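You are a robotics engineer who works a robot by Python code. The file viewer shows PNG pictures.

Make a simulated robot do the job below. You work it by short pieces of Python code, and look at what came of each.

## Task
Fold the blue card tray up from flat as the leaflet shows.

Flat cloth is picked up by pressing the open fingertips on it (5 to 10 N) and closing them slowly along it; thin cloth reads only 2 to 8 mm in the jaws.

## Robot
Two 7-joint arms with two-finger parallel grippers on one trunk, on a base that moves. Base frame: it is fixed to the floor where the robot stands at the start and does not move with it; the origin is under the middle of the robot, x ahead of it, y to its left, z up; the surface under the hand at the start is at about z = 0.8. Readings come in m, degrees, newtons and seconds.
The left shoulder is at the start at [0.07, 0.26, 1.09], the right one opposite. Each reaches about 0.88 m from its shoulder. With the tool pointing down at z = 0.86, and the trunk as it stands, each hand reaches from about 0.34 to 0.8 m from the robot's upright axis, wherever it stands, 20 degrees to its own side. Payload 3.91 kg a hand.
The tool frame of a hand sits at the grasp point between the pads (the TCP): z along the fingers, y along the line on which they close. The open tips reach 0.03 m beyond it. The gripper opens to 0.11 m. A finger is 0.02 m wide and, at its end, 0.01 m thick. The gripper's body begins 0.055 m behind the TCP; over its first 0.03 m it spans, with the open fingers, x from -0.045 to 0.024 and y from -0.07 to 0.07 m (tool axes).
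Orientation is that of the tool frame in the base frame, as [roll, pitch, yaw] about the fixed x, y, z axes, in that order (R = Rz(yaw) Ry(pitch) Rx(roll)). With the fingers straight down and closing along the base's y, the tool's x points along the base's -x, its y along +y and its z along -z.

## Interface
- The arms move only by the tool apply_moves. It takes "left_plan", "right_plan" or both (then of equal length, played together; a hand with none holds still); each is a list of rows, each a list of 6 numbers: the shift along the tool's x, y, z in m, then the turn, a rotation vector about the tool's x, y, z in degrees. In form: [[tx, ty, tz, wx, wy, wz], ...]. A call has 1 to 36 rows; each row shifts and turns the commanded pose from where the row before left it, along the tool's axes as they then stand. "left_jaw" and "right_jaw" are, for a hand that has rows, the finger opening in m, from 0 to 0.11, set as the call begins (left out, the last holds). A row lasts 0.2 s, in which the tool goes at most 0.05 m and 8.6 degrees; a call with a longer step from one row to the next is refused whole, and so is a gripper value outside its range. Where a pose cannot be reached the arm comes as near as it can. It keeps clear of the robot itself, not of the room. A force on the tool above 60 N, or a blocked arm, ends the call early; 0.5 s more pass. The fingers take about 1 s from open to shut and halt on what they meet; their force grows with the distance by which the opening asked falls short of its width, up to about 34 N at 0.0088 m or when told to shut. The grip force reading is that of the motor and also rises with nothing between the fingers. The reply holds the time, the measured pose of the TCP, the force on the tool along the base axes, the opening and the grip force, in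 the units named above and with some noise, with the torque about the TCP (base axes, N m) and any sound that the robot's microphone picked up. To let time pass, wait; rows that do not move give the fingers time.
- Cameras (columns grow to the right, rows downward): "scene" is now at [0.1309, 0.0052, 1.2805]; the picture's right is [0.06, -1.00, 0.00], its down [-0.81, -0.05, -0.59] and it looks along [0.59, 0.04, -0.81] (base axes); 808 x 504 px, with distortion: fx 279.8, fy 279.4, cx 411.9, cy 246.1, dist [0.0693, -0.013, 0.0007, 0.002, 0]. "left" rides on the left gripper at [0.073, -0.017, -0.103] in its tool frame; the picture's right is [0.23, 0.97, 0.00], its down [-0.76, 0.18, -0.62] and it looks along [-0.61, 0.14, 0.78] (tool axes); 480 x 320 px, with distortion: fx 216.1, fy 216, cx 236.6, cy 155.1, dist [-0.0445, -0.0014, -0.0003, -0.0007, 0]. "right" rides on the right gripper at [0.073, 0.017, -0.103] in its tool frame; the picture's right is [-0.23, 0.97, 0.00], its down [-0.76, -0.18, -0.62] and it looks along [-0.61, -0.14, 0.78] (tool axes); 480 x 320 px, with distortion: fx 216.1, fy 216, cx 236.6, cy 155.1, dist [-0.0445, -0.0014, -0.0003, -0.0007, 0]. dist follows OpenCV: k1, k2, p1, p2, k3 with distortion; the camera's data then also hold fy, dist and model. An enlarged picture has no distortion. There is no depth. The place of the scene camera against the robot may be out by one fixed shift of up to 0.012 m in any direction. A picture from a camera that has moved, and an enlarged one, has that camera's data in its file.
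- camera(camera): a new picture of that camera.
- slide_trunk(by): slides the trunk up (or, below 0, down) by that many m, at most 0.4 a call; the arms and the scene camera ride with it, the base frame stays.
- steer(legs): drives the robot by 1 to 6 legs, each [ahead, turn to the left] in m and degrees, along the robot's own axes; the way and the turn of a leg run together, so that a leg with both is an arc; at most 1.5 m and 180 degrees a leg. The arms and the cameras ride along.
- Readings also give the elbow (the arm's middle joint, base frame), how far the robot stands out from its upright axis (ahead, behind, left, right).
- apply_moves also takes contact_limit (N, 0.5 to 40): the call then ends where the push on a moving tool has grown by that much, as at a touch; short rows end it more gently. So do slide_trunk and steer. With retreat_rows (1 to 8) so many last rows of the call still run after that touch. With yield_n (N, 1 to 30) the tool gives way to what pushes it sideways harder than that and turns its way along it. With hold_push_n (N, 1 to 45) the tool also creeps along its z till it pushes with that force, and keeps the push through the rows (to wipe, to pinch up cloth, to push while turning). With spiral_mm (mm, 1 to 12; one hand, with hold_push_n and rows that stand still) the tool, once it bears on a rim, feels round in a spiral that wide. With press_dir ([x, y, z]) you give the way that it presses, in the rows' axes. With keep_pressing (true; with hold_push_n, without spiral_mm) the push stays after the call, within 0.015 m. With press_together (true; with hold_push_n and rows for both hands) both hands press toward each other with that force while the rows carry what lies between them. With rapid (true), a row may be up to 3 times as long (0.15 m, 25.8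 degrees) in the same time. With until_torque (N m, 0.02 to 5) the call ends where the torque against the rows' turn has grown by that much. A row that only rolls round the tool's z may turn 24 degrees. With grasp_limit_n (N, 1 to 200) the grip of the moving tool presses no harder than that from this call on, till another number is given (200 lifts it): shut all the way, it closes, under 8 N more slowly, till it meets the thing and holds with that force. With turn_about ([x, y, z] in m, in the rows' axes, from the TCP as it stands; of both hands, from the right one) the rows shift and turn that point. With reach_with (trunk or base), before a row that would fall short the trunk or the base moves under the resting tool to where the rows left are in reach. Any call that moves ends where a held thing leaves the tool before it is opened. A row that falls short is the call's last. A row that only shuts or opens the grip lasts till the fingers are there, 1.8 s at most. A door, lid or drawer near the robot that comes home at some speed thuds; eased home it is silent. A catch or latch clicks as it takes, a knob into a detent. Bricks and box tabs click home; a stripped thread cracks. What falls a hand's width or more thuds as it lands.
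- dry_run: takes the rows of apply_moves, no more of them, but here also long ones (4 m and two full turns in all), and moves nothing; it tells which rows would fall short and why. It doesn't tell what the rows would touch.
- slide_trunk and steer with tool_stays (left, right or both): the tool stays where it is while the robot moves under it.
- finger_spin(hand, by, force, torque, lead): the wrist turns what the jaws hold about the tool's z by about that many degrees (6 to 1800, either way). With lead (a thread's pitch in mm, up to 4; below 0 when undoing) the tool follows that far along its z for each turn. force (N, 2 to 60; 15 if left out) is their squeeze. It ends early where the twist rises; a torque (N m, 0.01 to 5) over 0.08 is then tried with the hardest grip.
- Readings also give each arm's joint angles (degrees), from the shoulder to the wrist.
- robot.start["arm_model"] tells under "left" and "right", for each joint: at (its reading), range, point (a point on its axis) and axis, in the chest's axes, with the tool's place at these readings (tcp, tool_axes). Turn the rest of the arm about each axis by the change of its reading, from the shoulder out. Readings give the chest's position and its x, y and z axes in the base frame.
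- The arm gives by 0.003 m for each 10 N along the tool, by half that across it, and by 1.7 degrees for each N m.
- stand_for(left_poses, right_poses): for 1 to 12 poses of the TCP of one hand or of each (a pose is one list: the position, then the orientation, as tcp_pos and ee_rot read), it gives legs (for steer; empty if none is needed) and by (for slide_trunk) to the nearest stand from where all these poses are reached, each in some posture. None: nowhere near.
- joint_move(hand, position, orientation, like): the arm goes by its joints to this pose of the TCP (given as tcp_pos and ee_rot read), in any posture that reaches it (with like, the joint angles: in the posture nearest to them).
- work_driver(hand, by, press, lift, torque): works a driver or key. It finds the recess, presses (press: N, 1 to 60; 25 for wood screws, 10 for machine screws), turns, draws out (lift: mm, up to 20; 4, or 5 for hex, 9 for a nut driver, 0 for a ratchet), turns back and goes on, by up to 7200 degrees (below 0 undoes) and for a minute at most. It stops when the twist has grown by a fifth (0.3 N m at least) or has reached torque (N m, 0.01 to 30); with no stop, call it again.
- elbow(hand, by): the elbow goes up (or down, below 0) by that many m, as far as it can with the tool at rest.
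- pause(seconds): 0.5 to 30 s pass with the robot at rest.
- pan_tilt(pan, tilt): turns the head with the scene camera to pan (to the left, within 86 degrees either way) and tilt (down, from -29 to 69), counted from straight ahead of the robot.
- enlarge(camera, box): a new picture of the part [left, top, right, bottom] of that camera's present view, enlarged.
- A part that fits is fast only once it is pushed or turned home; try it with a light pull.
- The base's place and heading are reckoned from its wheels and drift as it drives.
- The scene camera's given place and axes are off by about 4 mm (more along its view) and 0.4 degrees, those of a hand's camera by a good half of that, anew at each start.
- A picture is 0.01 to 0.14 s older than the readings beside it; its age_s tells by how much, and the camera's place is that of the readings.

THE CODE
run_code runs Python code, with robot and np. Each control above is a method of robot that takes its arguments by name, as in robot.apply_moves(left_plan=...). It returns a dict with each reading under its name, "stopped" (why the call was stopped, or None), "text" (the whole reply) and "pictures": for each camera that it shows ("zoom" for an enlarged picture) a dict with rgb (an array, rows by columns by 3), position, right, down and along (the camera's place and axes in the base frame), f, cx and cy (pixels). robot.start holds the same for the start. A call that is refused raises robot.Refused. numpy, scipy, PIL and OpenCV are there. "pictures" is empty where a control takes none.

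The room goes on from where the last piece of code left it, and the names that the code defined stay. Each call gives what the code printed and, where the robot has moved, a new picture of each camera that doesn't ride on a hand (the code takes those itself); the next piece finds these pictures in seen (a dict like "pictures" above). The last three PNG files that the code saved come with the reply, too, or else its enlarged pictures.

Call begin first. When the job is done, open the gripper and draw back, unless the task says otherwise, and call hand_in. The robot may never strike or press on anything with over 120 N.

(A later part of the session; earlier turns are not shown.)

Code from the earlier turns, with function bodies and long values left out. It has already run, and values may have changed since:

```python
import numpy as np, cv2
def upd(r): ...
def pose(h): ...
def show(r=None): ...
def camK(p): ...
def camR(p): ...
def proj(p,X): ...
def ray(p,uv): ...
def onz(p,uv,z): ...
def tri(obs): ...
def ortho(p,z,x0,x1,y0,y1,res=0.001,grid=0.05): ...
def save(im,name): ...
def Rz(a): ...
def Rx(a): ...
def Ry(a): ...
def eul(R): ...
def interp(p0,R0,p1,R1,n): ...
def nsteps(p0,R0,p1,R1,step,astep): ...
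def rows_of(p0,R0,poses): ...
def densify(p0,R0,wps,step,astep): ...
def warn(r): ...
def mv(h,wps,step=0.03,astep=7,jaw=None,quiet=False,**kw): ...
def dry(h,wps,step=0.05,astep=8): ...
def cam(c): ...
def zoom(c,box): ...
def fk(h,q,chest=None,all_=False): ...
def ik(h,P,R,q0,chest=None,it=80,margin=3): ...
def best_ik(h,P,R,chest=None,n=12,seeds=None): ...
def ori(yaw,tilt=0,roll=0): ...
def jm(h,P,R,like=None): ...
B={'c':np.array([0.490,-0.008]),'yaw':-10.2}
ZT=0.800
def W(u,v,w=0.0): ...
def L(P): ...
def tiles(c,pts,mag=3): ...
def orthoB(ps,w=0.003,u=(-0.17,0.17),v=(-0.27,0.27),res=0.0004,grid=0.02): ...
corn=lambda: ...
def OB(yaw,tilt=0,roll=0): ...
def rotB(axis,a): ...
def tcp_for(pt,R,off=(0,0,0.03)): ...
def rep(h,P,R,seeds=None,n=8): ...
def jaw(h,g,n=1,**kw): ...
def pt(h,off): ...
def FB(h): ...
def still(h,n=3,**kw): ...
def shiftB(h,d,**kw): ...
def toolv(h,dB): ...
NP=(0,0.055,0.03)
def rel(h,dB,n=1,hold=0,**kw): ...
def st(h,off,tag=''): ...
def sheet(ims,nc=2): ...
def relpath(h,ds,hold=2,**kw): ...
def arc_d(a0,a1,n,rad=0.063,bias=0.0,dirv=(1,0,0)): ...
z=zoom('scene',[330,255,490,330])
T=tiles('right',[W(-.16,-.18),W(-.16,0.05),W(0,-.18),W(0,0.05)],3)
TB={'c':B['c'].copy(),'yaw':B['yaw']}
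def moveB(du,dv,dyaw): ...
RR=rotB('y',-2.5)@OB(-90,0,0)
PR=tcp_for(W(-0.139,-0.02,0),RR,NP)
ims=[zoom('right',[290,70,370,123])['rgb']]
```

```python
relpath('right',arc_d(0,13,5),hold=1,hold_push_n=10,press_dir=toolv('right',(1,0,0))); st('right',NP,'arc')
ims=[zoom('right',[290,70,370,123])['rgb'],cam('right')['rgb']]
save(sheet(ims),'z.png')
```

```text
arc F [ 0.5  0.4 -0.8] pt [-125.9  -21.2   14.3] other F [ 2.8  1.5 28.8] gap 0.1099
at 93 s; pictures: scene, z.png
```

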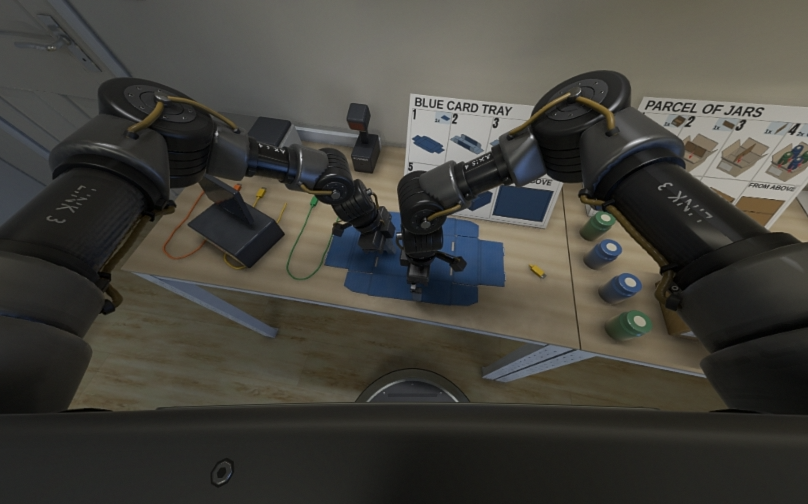

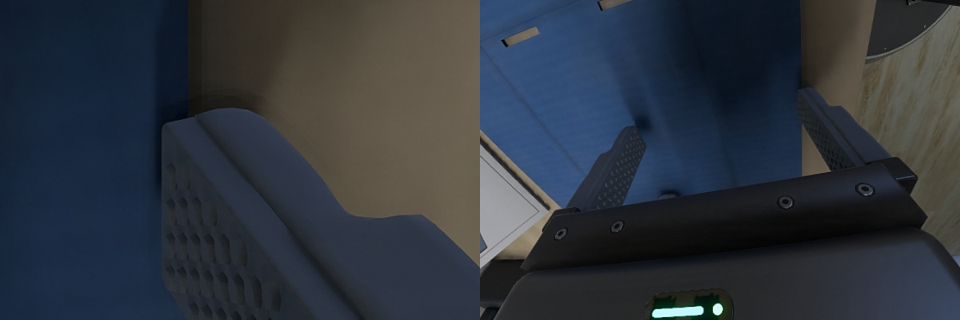

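```python
shiftB('right',(0,-0.05,0.06))
r=still('left',6,hold_push_n=7,press_dir=toolv('left',(0,0,-1))); st('left',(0,0,0.03))
relpath('left',[(-0.001,-0.003,0)]*4+[(-0.004,0,0)]*4,hold_push_n=7,press_dir=toolv('left',(0,0,-1))); st('left',(0,0,0.03))
def sview(u=(-0.2,0.17),v=(-0.27,0.27),w=0.002,res=0.0005,mag=4):
    T=tiles('scene',[W(a,b) for a in u for b in v],mag); return orthoB(T,w=w,u=u,v=v,res=res)
save(sview(),'o.png')
```

```text
right [0.4155, -0.0699, 0.9071] [-177.5, -0.1, -98.1] F [0.7, 0.1, -0.4] gap 0.1099 stop None
 F [1.9 0.5 7.4] pt [-3.2 62.2  5.9] other F [-0.1  0.8  0.5] gap 0.0001
 F [ 2.3 -0.6  6. ] pt [-23.7  49.4   6.2] other F [ 0.5 -0.2  0.4] gap 0.0001
at 97 s; pictures: scene, o.png
```

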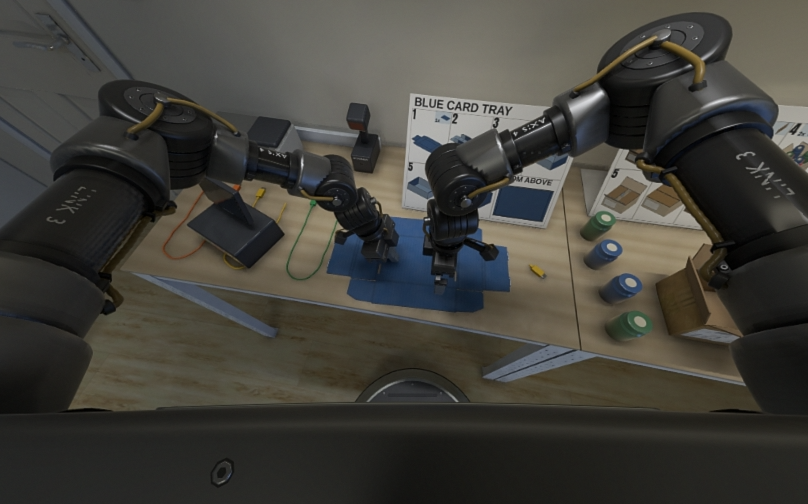

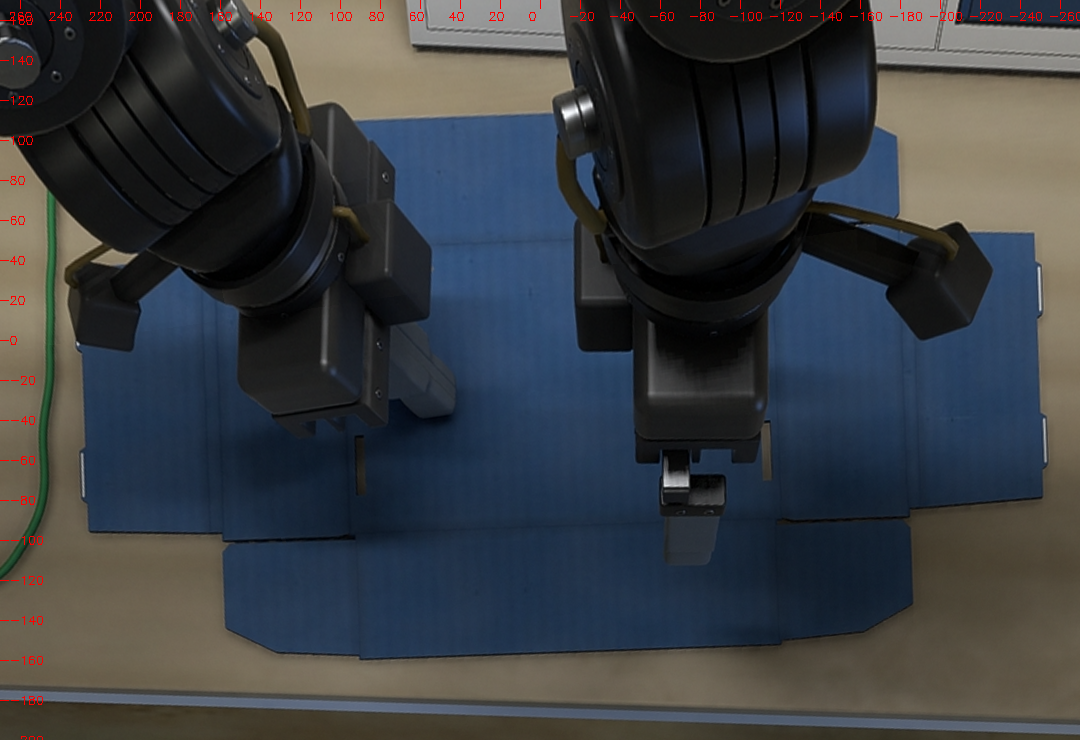

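```python
relpath('left',[(-0.0045,0,0)]*12,hold_push_n=7,press_dir=toolv('left',(0,0,-1))); st('left',(0,0,0.03))
r=still('left',5,hold_push_n=15,keep_pressing=True,press_dir=toolv('left',(0,0,-1)))
moveB(-0.0745,-0.012,2.0)
save(sview(),'o.png')
```

```text
F [2.  0.6 7. ] pt [-79.6  49.7   5.2] other F [-0.5  0.9 -0.4] gap 0.0001
at 102 s; pictures: scene, o.png
```

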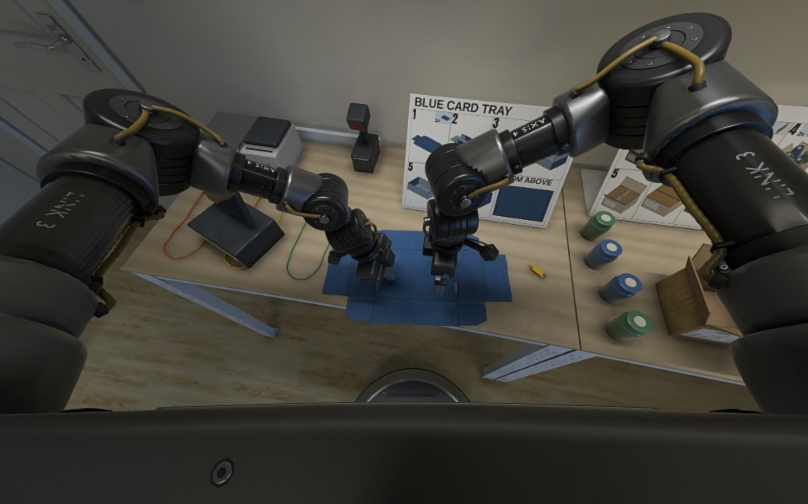

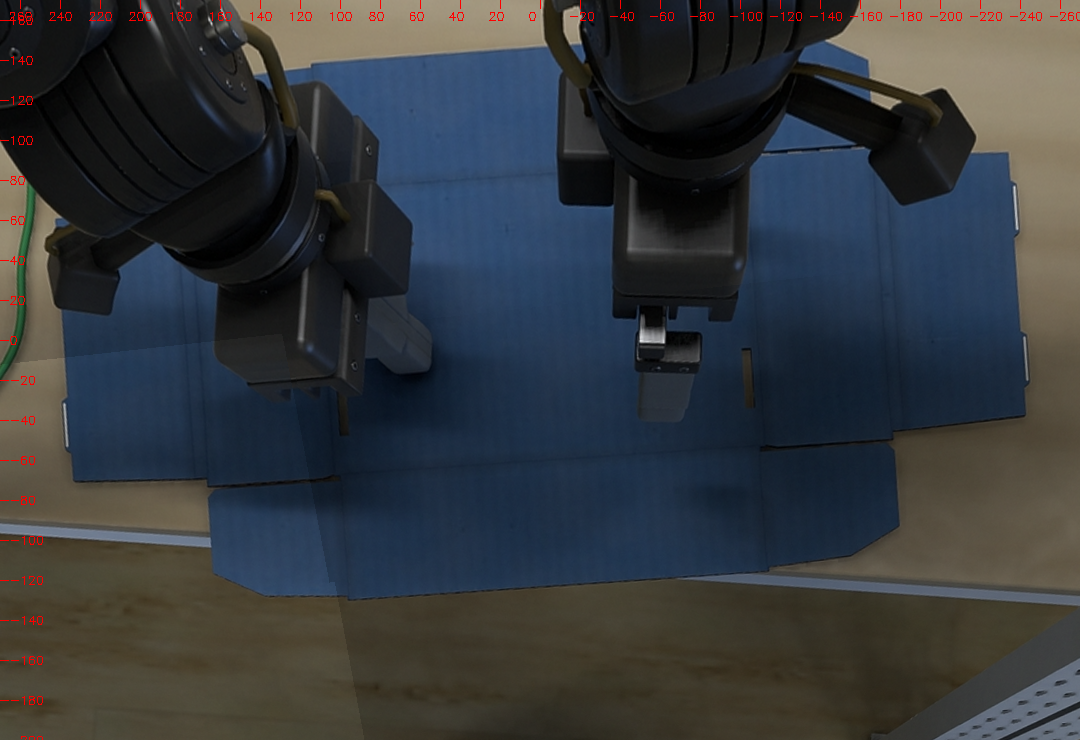

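```python
moveB(0.017,0.0,4.0)
def hview(h,u=(-0.2,0.17),v=(-0.27,0.27),w=0.002,res=0.0005,mag=3):
    T=tiles(h,[W(a,b) for a in np.linspace(*u,4) for b in np.linspace(*v,4)],mag); return orthoB(T,w=w,u=u,v=v,res=res)
shiftB('right',(-0.03,-0.02,0.03))
save(hview('right',u=(-0.18,0.16),v=(-0.2,0.14),res=0.0004),'o.png')
save(sview(u=(-0.18,0.16),v=(-0.2,0.14),res=0.0004),'o2.png')
```

```text
right [0.3841, -0.0884, 0.9386] [-177.6, -0.1, -98.2] F [0.5, 0.1, 0.1] gap 0.1099 stop None
at 103 s; pictures: scene, o.png, o2.png
```

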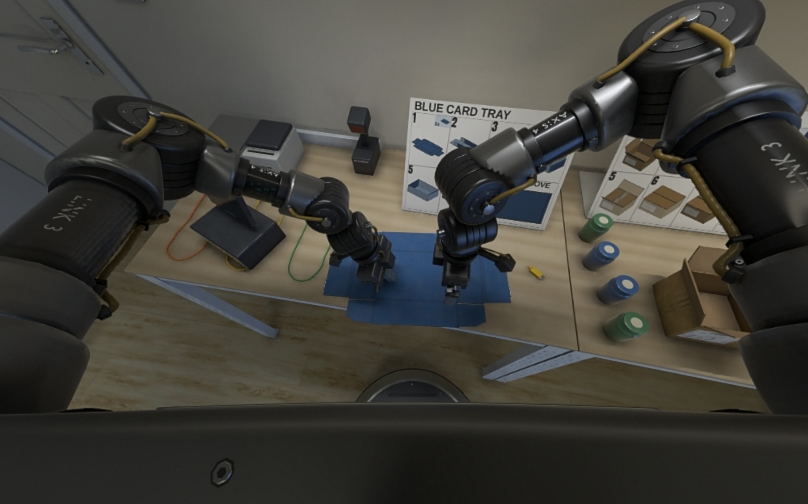

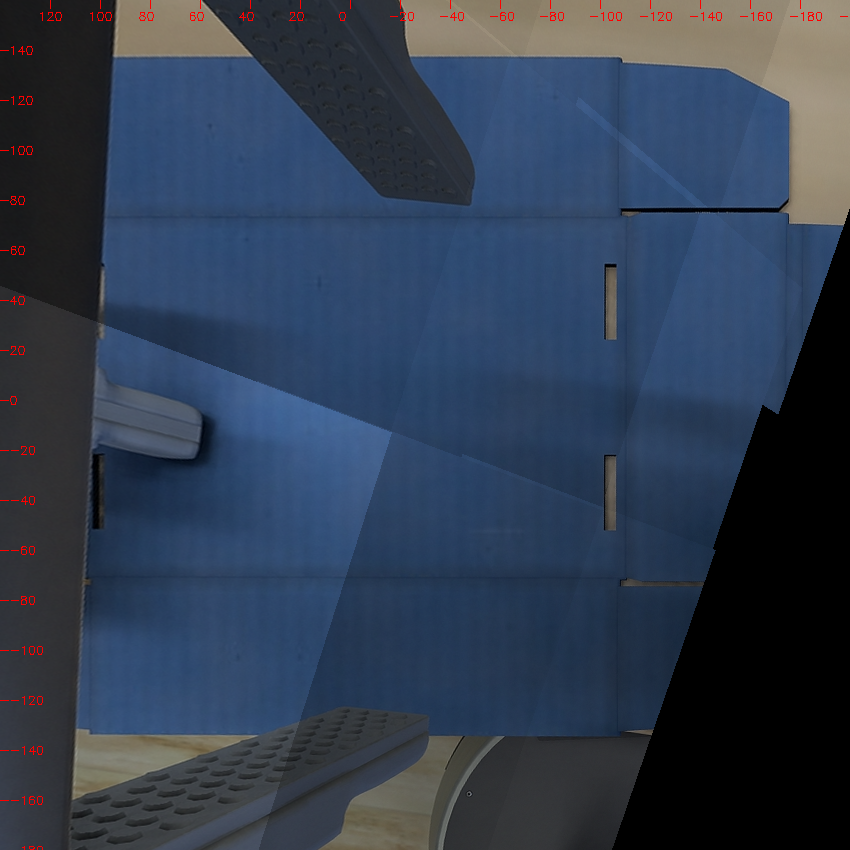

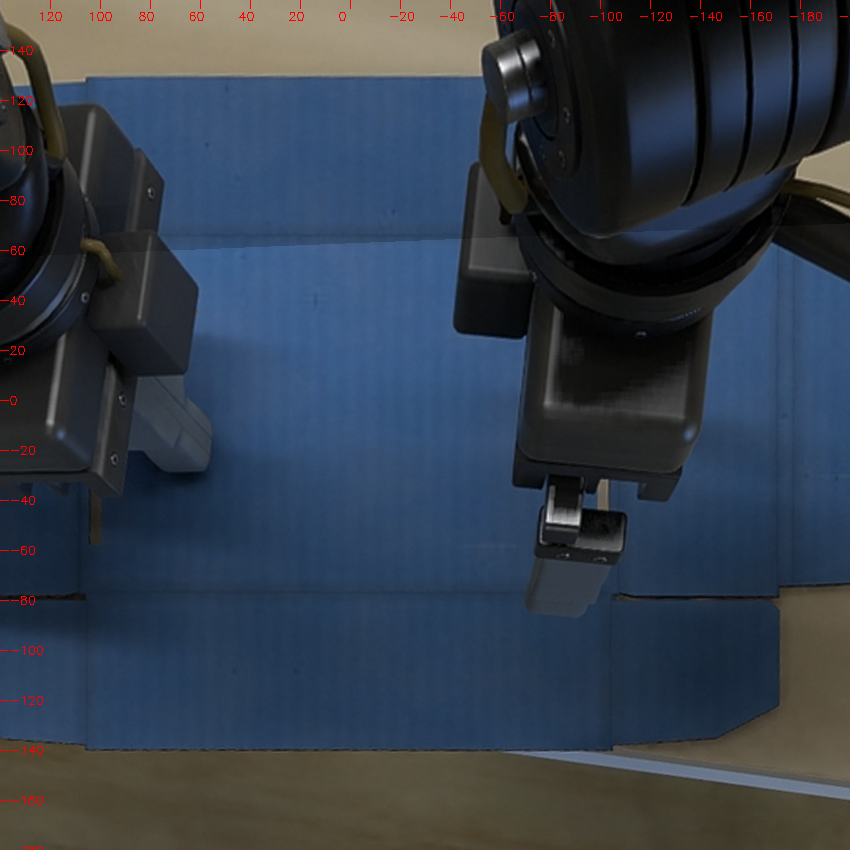

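```python
moveB(0.001,-0.0015,0)
def WT(u,v,w=0.0): return np.r_[TB['c'],ZT]+Rz(TB['yaw'])@np.array([u,v,w],float)
def LT(P): return (np.array(P,float)-np.r_[TB['c'],ZT])@Rz(TB['yaw'])
print(LT(W(0,0)),B['yaw'])
shiftB('left',(0,0.015,0.02))
R0=OB(-90,0,0); jaw('right',0.09)
mv('right',[(W(0,-0.04,0.05),R0),(W(0,-0.04,0.04),R0)],step=0.02)
rel('right',(0,0,-0.012),n=10,contact_limit=3); 
r=still('right',4,hold_push_n=8); st('right',(0,0,0.03))
def carry(h,newc,newyaw,step=0.004,astep=1.0,**kw):
    p,R=pose(h); lp=L(p); lR=Rz(-B['yaw'])@R
    c0,y0=B['c'].copy(),B['yaw']; n=max(1,int(max(np.linalg.norm(newc-c0)/step,abs(newyaw-y0)/astep))+1); ps=[]
    for i in range(1,n+1):
        B['c']=c0+(newc-c0)*i/n; B['yaw']=y0+(newyaw-y0)*i/n
        ps.append((W(*lp),Rz(B['yaw'])@lR))
    r=upd(robot.apply_moves(**{h+'_plan':rows_of(p,R,ps)+[[0]*6]},**kw)); warn(r); return r
carry('right',WT(-0.067,-0.012)[:2],TB['yaw'],hold_push_n=8); st('right',(0,0,0.03))
shiftB('right',(-0.02,-0.04,0.09))
save(hview('right',u=(-0.18,0.16),v=(-0.2,0.14),res=0.0004),'o.png')
```

```text
[-0.0496 -0.016   0.    ] -2.1999999999999993
left [0.4282, 0.0752, 0.8503] [179.7, 19.7, 79.7] F [0.2, -0.3, -0.2] gap 0.0001 stop None
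right [0.4365, -0.0518, 0.8399] [179.8, 0.2, -92.2] F [1.4, 0.4, 0.3] gap 0.0901 stop None
 F [-0.2 -0.4  8.4] pt [ -0.8 -38.5   2.1] other F [-0.7 -0.2  0.3] gap 0.0898
 F [ 2.1 -1.5  7.2] pt [ -0.6 -39.    3.5] other F [0.4 0.4 0.8] gap 0.0903
right [0.3892, -0.0803, 0.9223] [-179.9, 0.0, -100.2] F [-0.1, -0.8, 0.2] gap 0.09 stop None
at 113 s; pictures: scene, o.png
```

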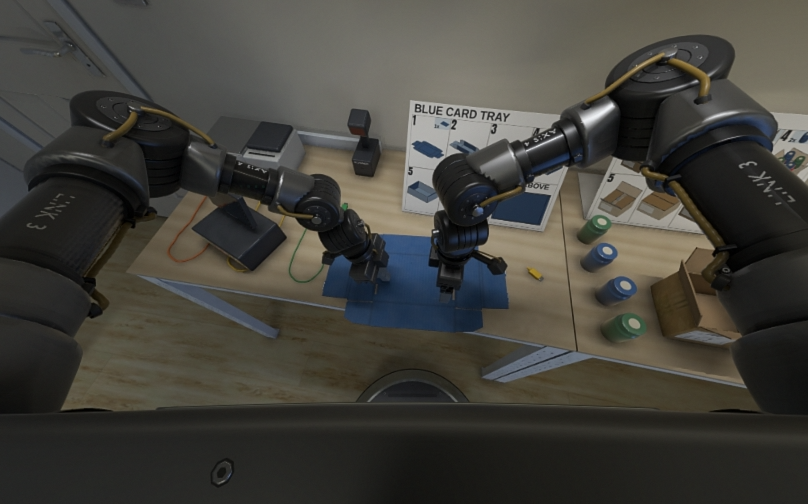

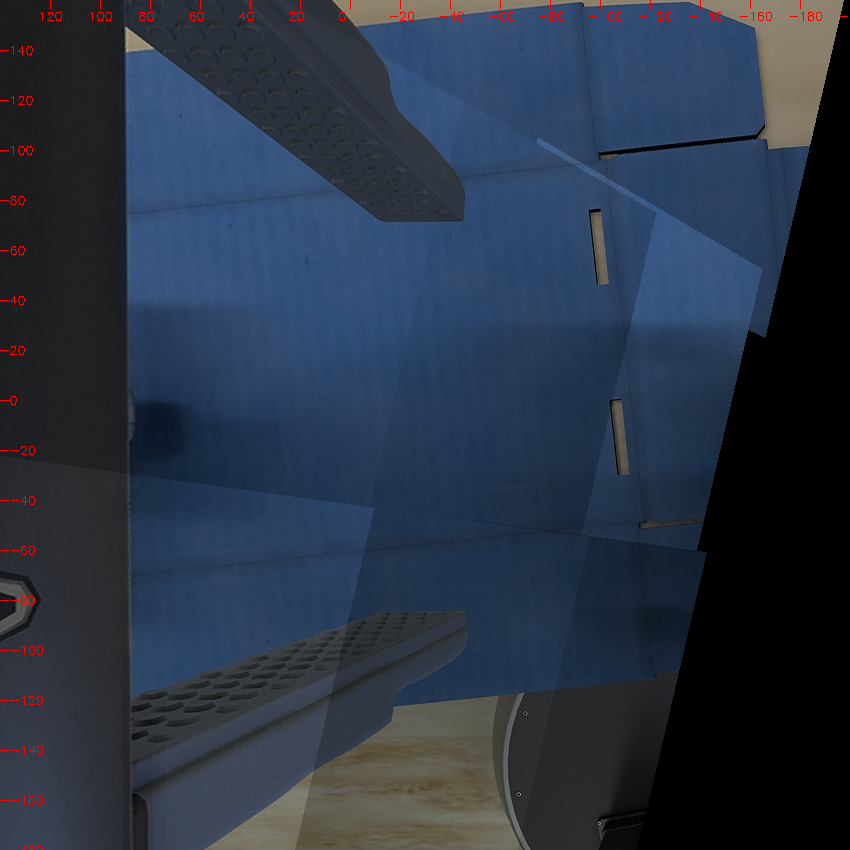

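```python
moveB(0.0121,-0.0029,6.4)
def hold(h,u,v,R,F=15,above=0.02):
    P=tcp_for(W(u,v,0.0062),R)
    mv(h,[(P+[0,0,above],R),(P+[0,0,0.006],R)],step=0.02,quiet=True)
    rel(h,(0,0,-0.014),n=8,contact_limit=4)
    still(h,5,hold_push_n=F,keep_pressing=True,press_dir=toolv(h,(0,0,-1))); st(h,(0,0,0.03),'hold')
RL=OB(-90,20,180)
hold('left',0.0,0.065,RL,20)
for v in(-0.03,0,0.03): print(v,LT(W(-0.135,v)))
RR=rotB('y',-25)@OB(-90,0,0)
CP=(0,0.055,0.016)
PR=tcp_for(W(-0.140,-0.02,0.0),RR,CP)
q=rep('right',PR,RR)
jaw('right',0.11)
dry('right',[(PR+[0,0,0.07],RR),(PR,RR)])
```

```text
hold F [-0.9  3.3 20. ] pt [-1.8 65.2  5.3] other F [-1.5 -0.7  0.1] gap 0.0001
-0.03 [-0.1857 -0.0598  0.    ]
0 [-0.1891 -0.0299  0.    ]
0.03 [-0.1924 -0.0001  0.    ]
right margin 14 [  27.   15.  -88.  114.   13. -101.  -12.] elbow [-0.174 -0.328  0.182] wrist [-0.177 -0.02   0.21 ]
every row is in reach
at 118 s; pictures: scene
```

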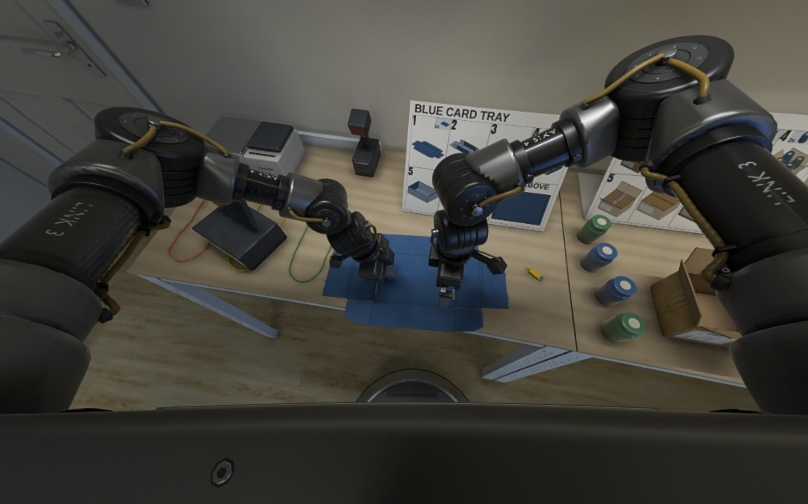

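```python
mv('right',[(PR-RR[:,2]*0.06+[0,0,0.02],RR),(PR-RR[:,2]*0.03,RR)])
mv('right',[(PR,RR)],step=0.004,contact_limit=3)
st('right',CP); show()
rel('right',(0.007,0,0),n=7,contact_limit=2); still('right'); st('right',CP)
save(sheet([cam('right')['rgb'],zoom('right',[270,60,420,160])['rgb']]),'z.png')
```

```text
! right hand out of reach, approached as far as the arm can: row 4 (row 4: joint 2, 5 at its end (1 is at the shoulder); short by 0.006 m and 2.0 degrees)
right [0.315, -0.0296, 0.9121] [-156.5, 0.1, -94.4] F [0.0, 0.7, 0.5] gap 0.1099 stop None
right [0.3361, -0.0268, 0.8406] [-155.1, -0.2, -93.8] F [0.7, -0.3, 0.0] gap 0.1099 stop None
 F [ 0.7 -0.3  0. ] pt [-139.8  -20.8    2.9] other F [-1.6  2.7 19.6] gap 0.1099
t 123.9 stopped None
  left [0.4372, 0.063, 0.8335] [179.8, 20.0, 86.0] F [-1.4, 2.8, 19.6] gap 0.0001 gf 26.3 j [77.4, 16.8, -122.9, 96.8, -35.2, -9.9, 70.2]
  right [0.3361, -0.0268, 0.8406] [-155.1, -0.2, -93.8] F [0.7, -0.3, 0.0] gap 0.1099 gf 0.0 j [76.6, -19.9, -136.1, 110.3, -75.9, -42.3, 143.3]
 F [-1.   1.  -0.1] pt [-137.1  -19.6    2. ] other F [-1.3  2.1 19.2] gap 0.1099
at 126 s; pictures: scene, z.png
```

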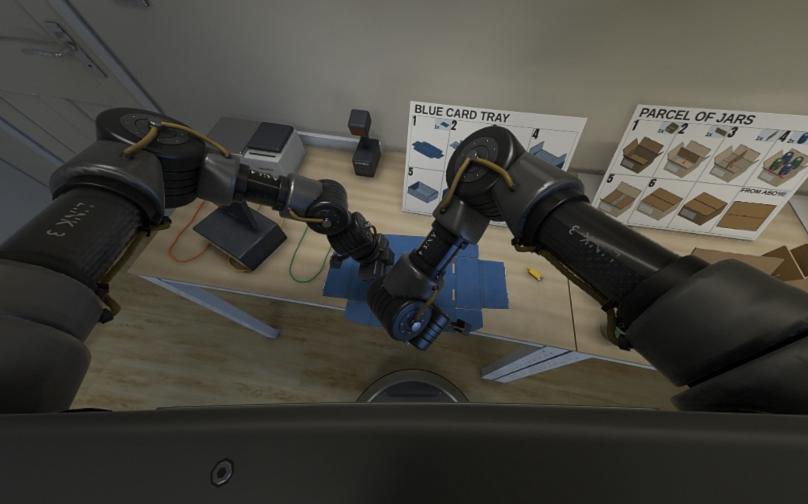

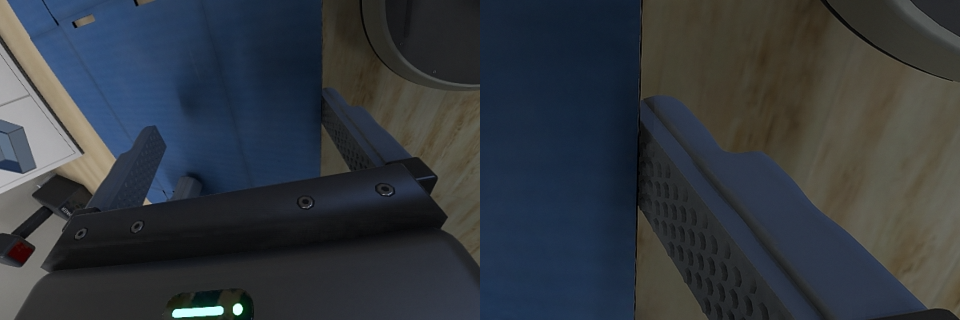

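```python
rel('right',(0.0012,0,0),hold=3); st('right',CP)
ims=[]
for a0,a1 in((0,8),(8,16),(16,26),(26,38)):
    relpath('right',arc_d(a0,a1,4,bias=0.0005),hold=3); st('right',CP,'arc %d'%a1)
    ims+= [zoom('right',[210,0,450,160])['rgb']]
save(sheet(ims),'z.png')
```

```text
F [-2.9 -0.3 -0.3] pt [-136.8  -19.4    2.1] other F [-1.   2.  20.1] gap 0.1099
arc 8 F [-3.4 -0.9 -2. ] pt [-136.   -19.8   11.2] other F [-1.4  3.1 17.7] gap 0.1099
arc 16 F [-3.2 -0.9 -3.2] pt [-133.3  -21.4   18.7] other F [ 0.8  1.6 21. ] gap 0.1099
arc 26 F [-4.8 -3.5 -2.8] pt [-128.9  -20.1   29. ] other F [ 1.4  2.  21.6] gap 0.1099
arc 38 F [-4.2 -3.1 -1.8] pt [-122.8  -21.    41.3] other F [ 1.1  2.5 20.6] gap 0.1099
at 133 s; pictures: scene, z.png
```

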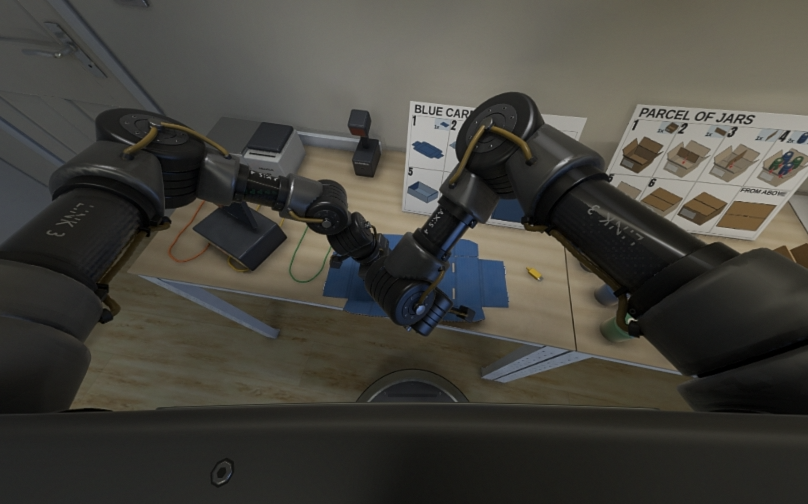

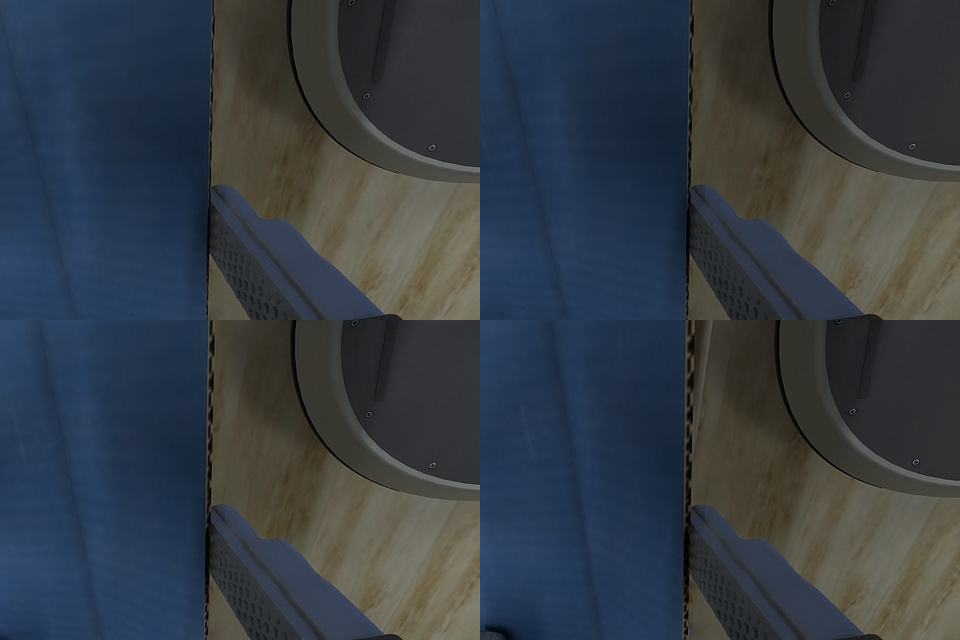

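```python
def wall_pt(th,r,side=-1,out=0.001):
    # side -1 near, +1 far; returns (u,w) of the point on the outer face
    t=np.radians(th); return side*(0.072+r*np.cos(t)+out*np.sin(t)), 0.001+r*np.sin(t)-out*np.cos(t)
wps=[]
for th in np.linspace(44,90,9):
    tl=25*(90-th)/(90-38); R=rotB('y',-tl)@OB(-90,0,0)
    u,w=wall_pt(th,0.063); wps.append((tcp_for(W(u,-0.02,w),R,CP),R))
mv('right',wps); still('right'); st('right',CP,'90')
R0=OB(-90,0,0); ims=[cam('right')['rgb']]
wps=[]
for th in np.linspace(95,110,4):
    u,w=wall_pt(th,0.050); wps.append((tcp_for(W(u,-0.02,w),R0,NP),R0))
mv('right',wps); still('right'); st('right',NP,'110'); ims.append(cam('right')['rgb'])
for i in range(8):
    rel('right',(-0.005,0,0),hold=3); st('right',NP,'back')
ims.append(cam('right')['rgb']); ims.append(cam('left')['rgb'])
save(sheet(ims),'z.png')
```

```text
right [0.4144, -0.0307, 0.8805] [-179.7, 0.0, -93.6] F [-3.5, 0.5, -1.6] gap 0.1099 stop None
90 F [-3.3 -1.6 -0.6] pt [-73.1 -19.5  64.1] other F [ 1.1  1.  21.8] gap 0.1099
right [0.4324, -0.0318, 0.8778] [179.7, 0.1, -93.7] F [-3.9, 1.9, -0.8] gap 0.1099 stop None
110 F [-3.6  1.1 -0.3] pt [-55.3 -19.5  48.1] other F [ 2.   0.6 20.8] gap 0.1099
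back F [-1.4 -0.2  1.7] pt [-59.1 -18.5  49.1] other F [ 1.7  1.1 21.2] gap 0.1099
back F [-3.5 -0.5  1.8] pt [-64.7 -20.1  49.7] other F [ 2.   0.7 21.1] gap 0.1099
back F [-1.3 -0.2  1.3] pt [-68.6 -18.1  49.1] other F [ 1.8  1.6 21.3] gap 0.1099
back F [-0.6 -0.4  1.2] pt [-73.5 -18.7  48.4] other F [ 0.4  0.9 21.4] gap 0.1099
back F [-0.7 -0.   0.1] pt [-79.2 -20.3  48.9] other F [ 1.2  1.5 20.9] gap 0.1099
back F [-0.9  1.   0.6] pt [-84.6 -18.4  48.4] other F [ 0.1  0.9 20.6] gap 0.1099
back F [-0.8  0.2  0.1] pt [-89.3 -19.1  48.4] other F [ 0.1  0.9 18.7] gap 0.1099
back F [0.  0.  0.2] pt [-94.5 -18.5  47.6] other F [-0.1  1.4 18.4] gap 0.1099
at 145 s; pictures: scene, z.png
```

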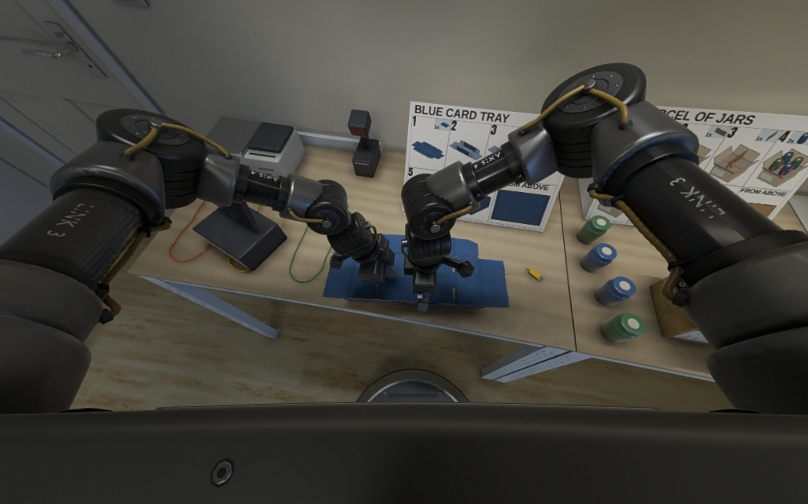

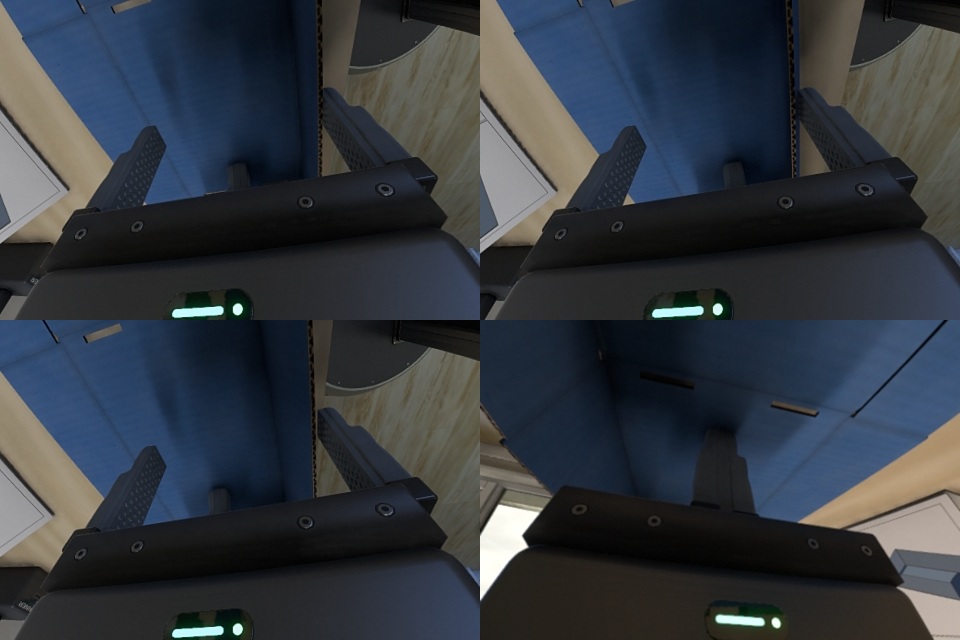

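```python
A={'n':72,'f':0,'enl':0,'enr':0,'efl':0,'efr':0,'l':0,'r':0,'sl':0,'sr':0,'il':0,'ir':0}
HW,HL,HE,WH=0.072,0.108,0.1055,0.063
def ca(a): return np.cos(np.radians(a))
def sa(a): return np.sin(np.radians(a))
def wallP(s,r,v,a=None):
    a=A['n' if s<0 else 'f'] if a is None else a
    return np.array([s*(HW+r*ca(a)),v,0.001+r*sa(a)])
def earP(s,e,r,d,b=None,a=None):
    a=A['n' if s<0 else 'f'] if a is None else a
    b=A['e'+('n' if s<0 else 'f')+('l' if e>0 else 'r')] if b is None else b
    nin=np.array([-s*sa(a),0,ca(a)])
    return wallP(s,r,e*HE,a)+d*(np.array([0,e,0])*ca(b)+nin*sa(b))
def endP(e,u,d,ang=None):
    k='l' if e>0 else 'r'; a1,a2,a3=(A[k],A['s'+k],A['i'+k]) if ang is None else ang
    p=np.array([u,e*HL,0.001]); 
    for a,l in((a1,0.064),(a1+a2,0.006),(a1+a2+a3,1)):
        t=min(d,l); p=p+t*np.array([0,e*ca(a),sa(a)]); d-=t
    return p
def polys():
    P={'floor':[(-HW,-HL,.001),(HW,-HL,.001),(HW,HL,.001),(-HW,HL,.001)]}
    for s in(-1,1):
        P['w%d'%s]=[wallP(s,0,-HE),wallP(s,WH,-HE),wallP(s,WH,HE),wallP(s,0,HE)]
        for e in(-1,1):
            P['e%d%d'%(s,e)]=[earP(s,e,r,d) for r,d in((.003,0),(.003,.062),(.007,.067),(.046,.067),(.059,.042),(.0615,0))]
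            P['s%d%d'%(s,e)]=[(s*a,e*b,.002) for a,b in((.023,.099),(.053,.099),(.053,.104),(.023,.104))]
    for e in(-1,1):
        P['o%d'%e]=[endP(e,u,d) for u,d in((-.073,0),(-.073,.064),(.073,.064),(.073,0))]
        P['t%d'%e]=[endP(e,u,d) for u,d in((-.069,.064),(-.069,.07),(.069,.07),(.069,.064))]
        P['i%d'%e]=[endP(e,u,d) for u,d in((-.069,.07),(-.066,.131),(-.052,.131),(-.05,.134),(-.026,.134),(-.024,.131),(.024,.131),(.026,.134),(.05,.134),(.052,.131),(.066,.131),(.069,.07))]
    return P
SB=np.array([0.0065,-0.0035,0])   # scene camera bias correction (base axes)
def fixcam(p,c):
    if c=='scene' and 'fixed' not in p: p=dict(p); p['position']=np.array(p['position'])+SB; p['fixed']=True
    return p
_cam,_zoom=cam,zoom
def cam(c): return fixcam(robot.camera(camera=c)['pictures'][c],c)
def zoom(c,box): return fixcam(robot.enlarge(camera=c,box=[int(b) for b in box])['pictures']['zoom'],c)
def bright(im,g=0.7): return (255*(im/255.)**g).astype(np.uint8)
def over(p,k=1,g=0.7,draw=True):
    im=bright(cv2.resize(np.ascontiguousarray(p['rgb']),None,fx=k,fy=k,interpolation=cv2.INTER_CUBIC),g)
    if not draw: return im
    for n,P in polys().items():
        P=np.array(P,float); Q=np.vstack([np.linspace(P[i],P[(i+1)%len(P)],8) for i in range(len(P))])
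        X=np.array([W(*q) for q in Q]); Xc=(X-p['position'])@camR(p).T
        ok=(Xc[:,2]>0.02)&(np.hypot(Xc[:,0],Xc[:,1])<2*Xc[:,2]); uv=((proj(p,X)+.5)*k-.5)
        for i in range(len(Q)-1):
            if ok[i] and ok[i+1] and np.abs(uv[i:i+2]).max()<1e4: cv2.line(im,tuple((uv[i]*16).astype(int).tolist()),tuple((uv[i+1]*16).astype(int).tolist()),(255,220,0),1,cv2.LINE_AA,4)
    return im
def zat(c,ctr,size):
    p=cam(c); X=W(*ctr); uv=proj(p,X)[0]; H,Wd=p['rgb'].shape[:2]
    w=min(Wd,size/np.dot(X-p['position'],p['along'])*p['f']); h=w*H/Wd
    l=np.clip(uv[0]-w/2,0,Wd-w); t=np.clip(uv[1]-h/2,0,H-h); return zoom(c,[l,t,l+w,t+h])
save(over(cam('right'),2),'r.png'); save(over(cam('left'),2),'l.png'); save(over(zat('scene',(0,0,0.02),0.55),1.5),'s.png')
```

```text
at 145 s; pictures: r.png, l.png, s.png
```

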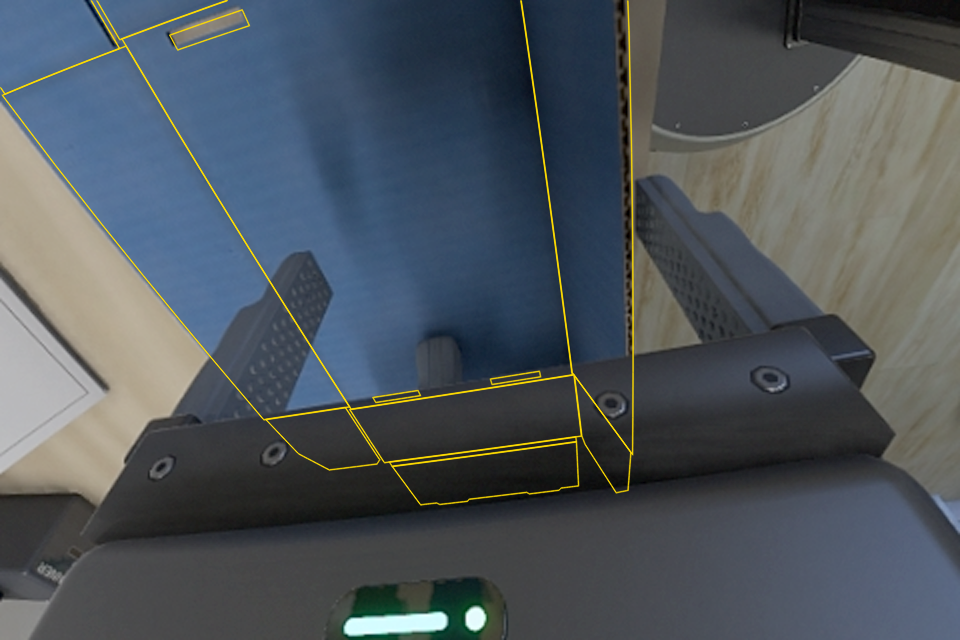

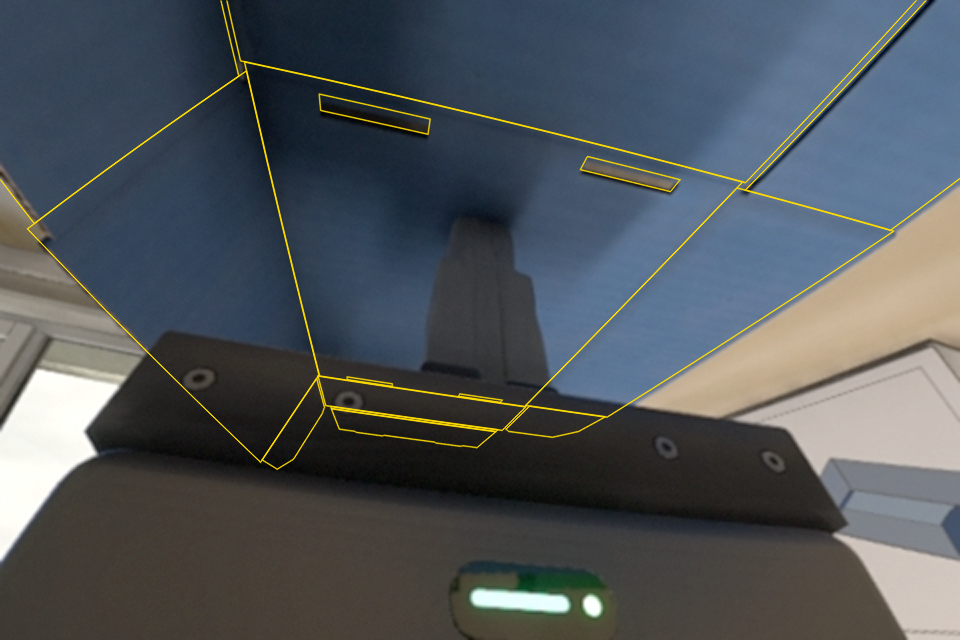

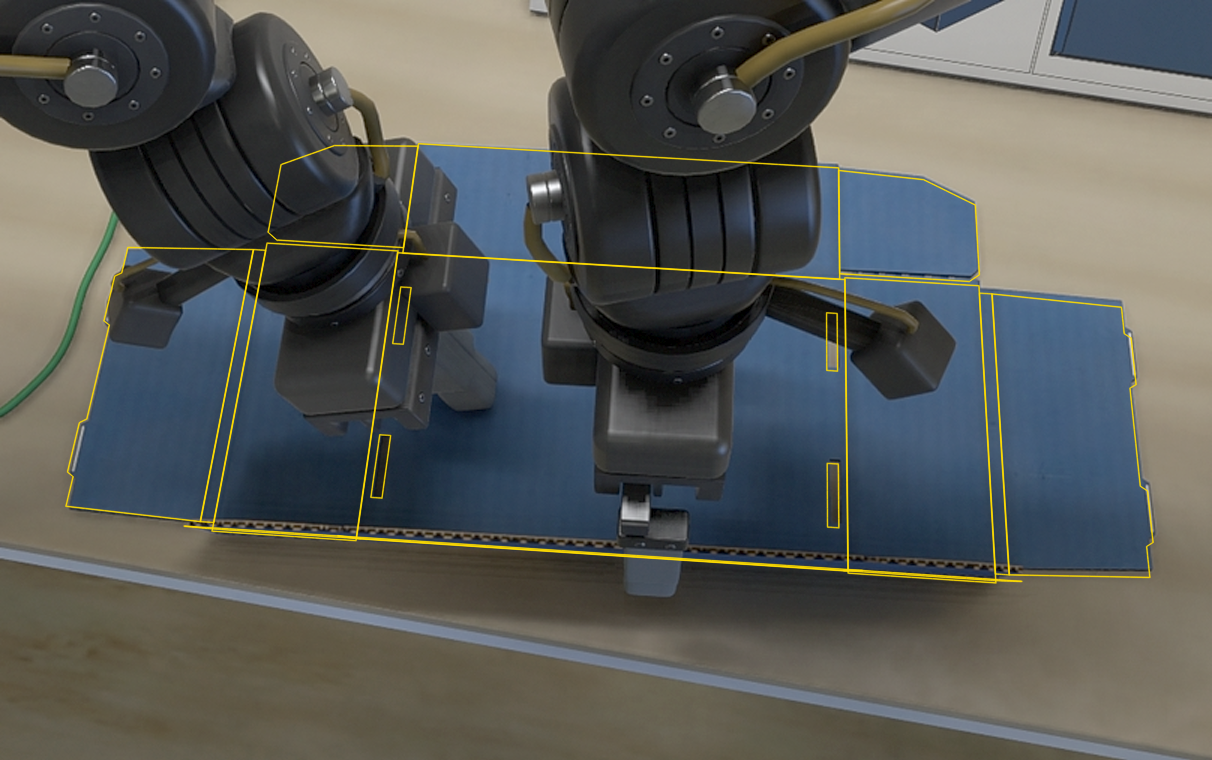

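```python
def overbend(h,side,v,th0,th1,off,R,r=0.050,back=70):
    wps=[]
    for th in np.arange(th0,th1+0.01,(th1-th0)/int((th1-th0)/6+1)):
        u,w=wall_pt(th,r,side); wps.append((tcp_for(W(u,v,w),R,off),R))
    mv(h,wps,quiet=True); still(h,3); st(h,off,'bent')
    q=L(pt(h,off)); print(' angle',np.degrees(np.arctan2(q[2]-0.001,side*q[0]-0.072))+1.1)
    p=cam(h)
    u,w=wall_pt(back,r+0.002,side)
    mv(h,wps[::-1][1:]+[(tcp_for(W(u,v,w),R,off),R)],quiet=True); still(h,3)
    return p
def edge_angle(p,uv,side):
    out=[]
    for x in uv:
        d=ray(p,x)[0]@Rz(B['yaw']); o=L(p['position'])
        a=d[0]**2+d[2]**2; oo=np.array([o[0]-side*HW,o[2]-0.001]); b=2*(oo[0]*d[0]+oo[1]*d[2]); c=oo@oo-WH**2
        t=(-b-np.sqrt(b*b-4*a*c))/(2*a); q=o+t*d
        out.append((round(float(np.degrees(np.arctan2(q[2]-0.001,side*q[0]-HW))),1),round(float(q[1]),3)))
    return out
print(edge_angle(cam('right'),[(311,2),(314,150)],-1))
pb=overbend('right',-1,-0.02,85,127,NP,R0)
A['n']=127; i1=over(pb,1.5); A['n']=90
save(np.hstack([i1,over(cam('right'),1.5)]),'r.png')
```

```text
[(73.3, -0.081), (73.5, 0.007)]
bent F [-2.8 -1.3  2.3] pt [-43.  -20.2  44.2] other F [ 2.1  2.  20. ] gap 0.1099
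 angle 125.02004034378045
at 151 s; pictures: scene, r.png
```

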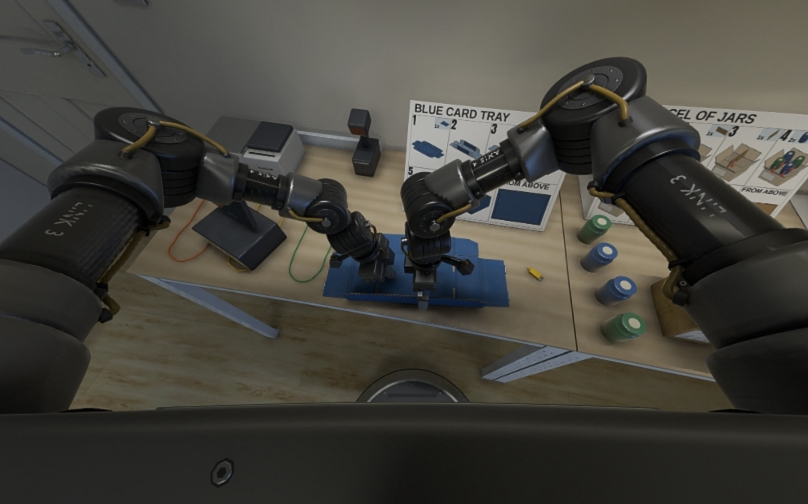

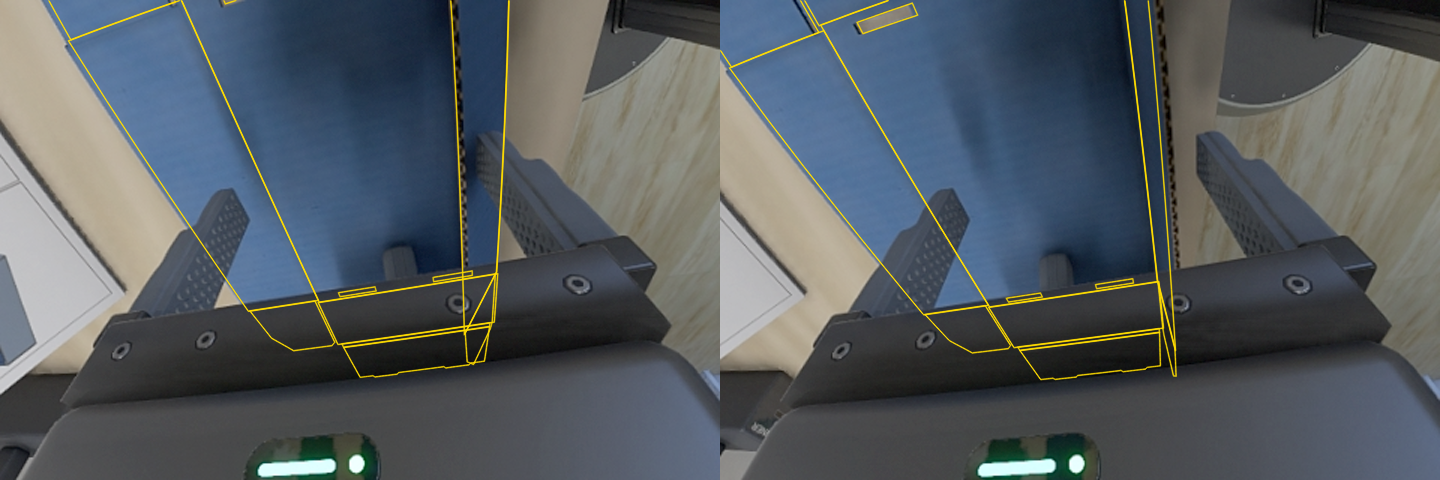

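```python
def find_edge(p,P0,P1,half=14):
    # brightest brownish line near the projected segment P0-P1 (blank frame); returns pixel points
    pts=[]; im=p['rgb'].astype(float); sc=cv2.GaussianBlur(im[...,0]-im[...,2],(0,0),1.0)
    X=np.array([W(*q) for q in np.linspace(P0,P1,24)]); uv=proj(p,X); d=uv[-1]-uv[0]; d/=np.linalg.norm(d); n=np.array([-d[1],d[0]])
    for c in uv:
        ts=np.arange(-half,half+.1,0.5); q=c+ts[:,None]*n
        if q.min()<0 or q[:,0].max()>im.shape[1]-1 or q[:,1].max()>im.shape[0]-1: continue
        prof=np.mean([cv2.remap(sc.astype(np.float32),(q[:,0]+k*d[0]).astype(np.float32)[None],(q[:,1]+k*d[1]).astype(np.float32)[None],cv2.INTER_LINEAR)[0] for k in range(-4,5)],0)
        pts.append(q[np.argmax(prof)])
    return np.array(pts)
p=cam('right'); print(edge_angle(p,find_edge(p,wallP(-1,WH,-0.08,87),wallP(-1,WH,0,87),8)[::4],-1))
pb=overbend('right',-1,-0.02,85,130,NP,R0)
p=cam('right'); print(edge_angle(p,find_edge(p,wallP(-1,WH,-0.08,89),wallP(-1,WH,0,89),8)[::4],-1))
upd(robot.pause(seconds=20))
p=cam('right'); print(edge_angle(p,find_edge(p,wallP(-1,WH,-0.08,89),wallP(-1,WH,0,89),8)[::4],-1))
save(over(p,1.5),'r.png')
```

```text
[(87.6, -0.08), (83.4, -0.065), (83.1, -0.051), (82.9, -0.037), (82.6, -0.023), (82.3, -0.009)]
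bent F [-4.4  0.9  0.4] pt [-42.  -19.9  43.4] other F [ 0.7  1.5 21.2] gap 0.1099
 angle 126.38619217811181
[(92.2, -0.081), (92.5, -0.067), (85.2, -0.052), (84.9, -0.038), (84.6, -0.024), (84.4, -0.01)]
[(92.2, -0.081), (92.1, -0.067), (85.2, -0.052), (84.9, -0.038), (84.6, -0.024), (84.4, -0.01)]
at 177 s; pictures: scene, r.png
```

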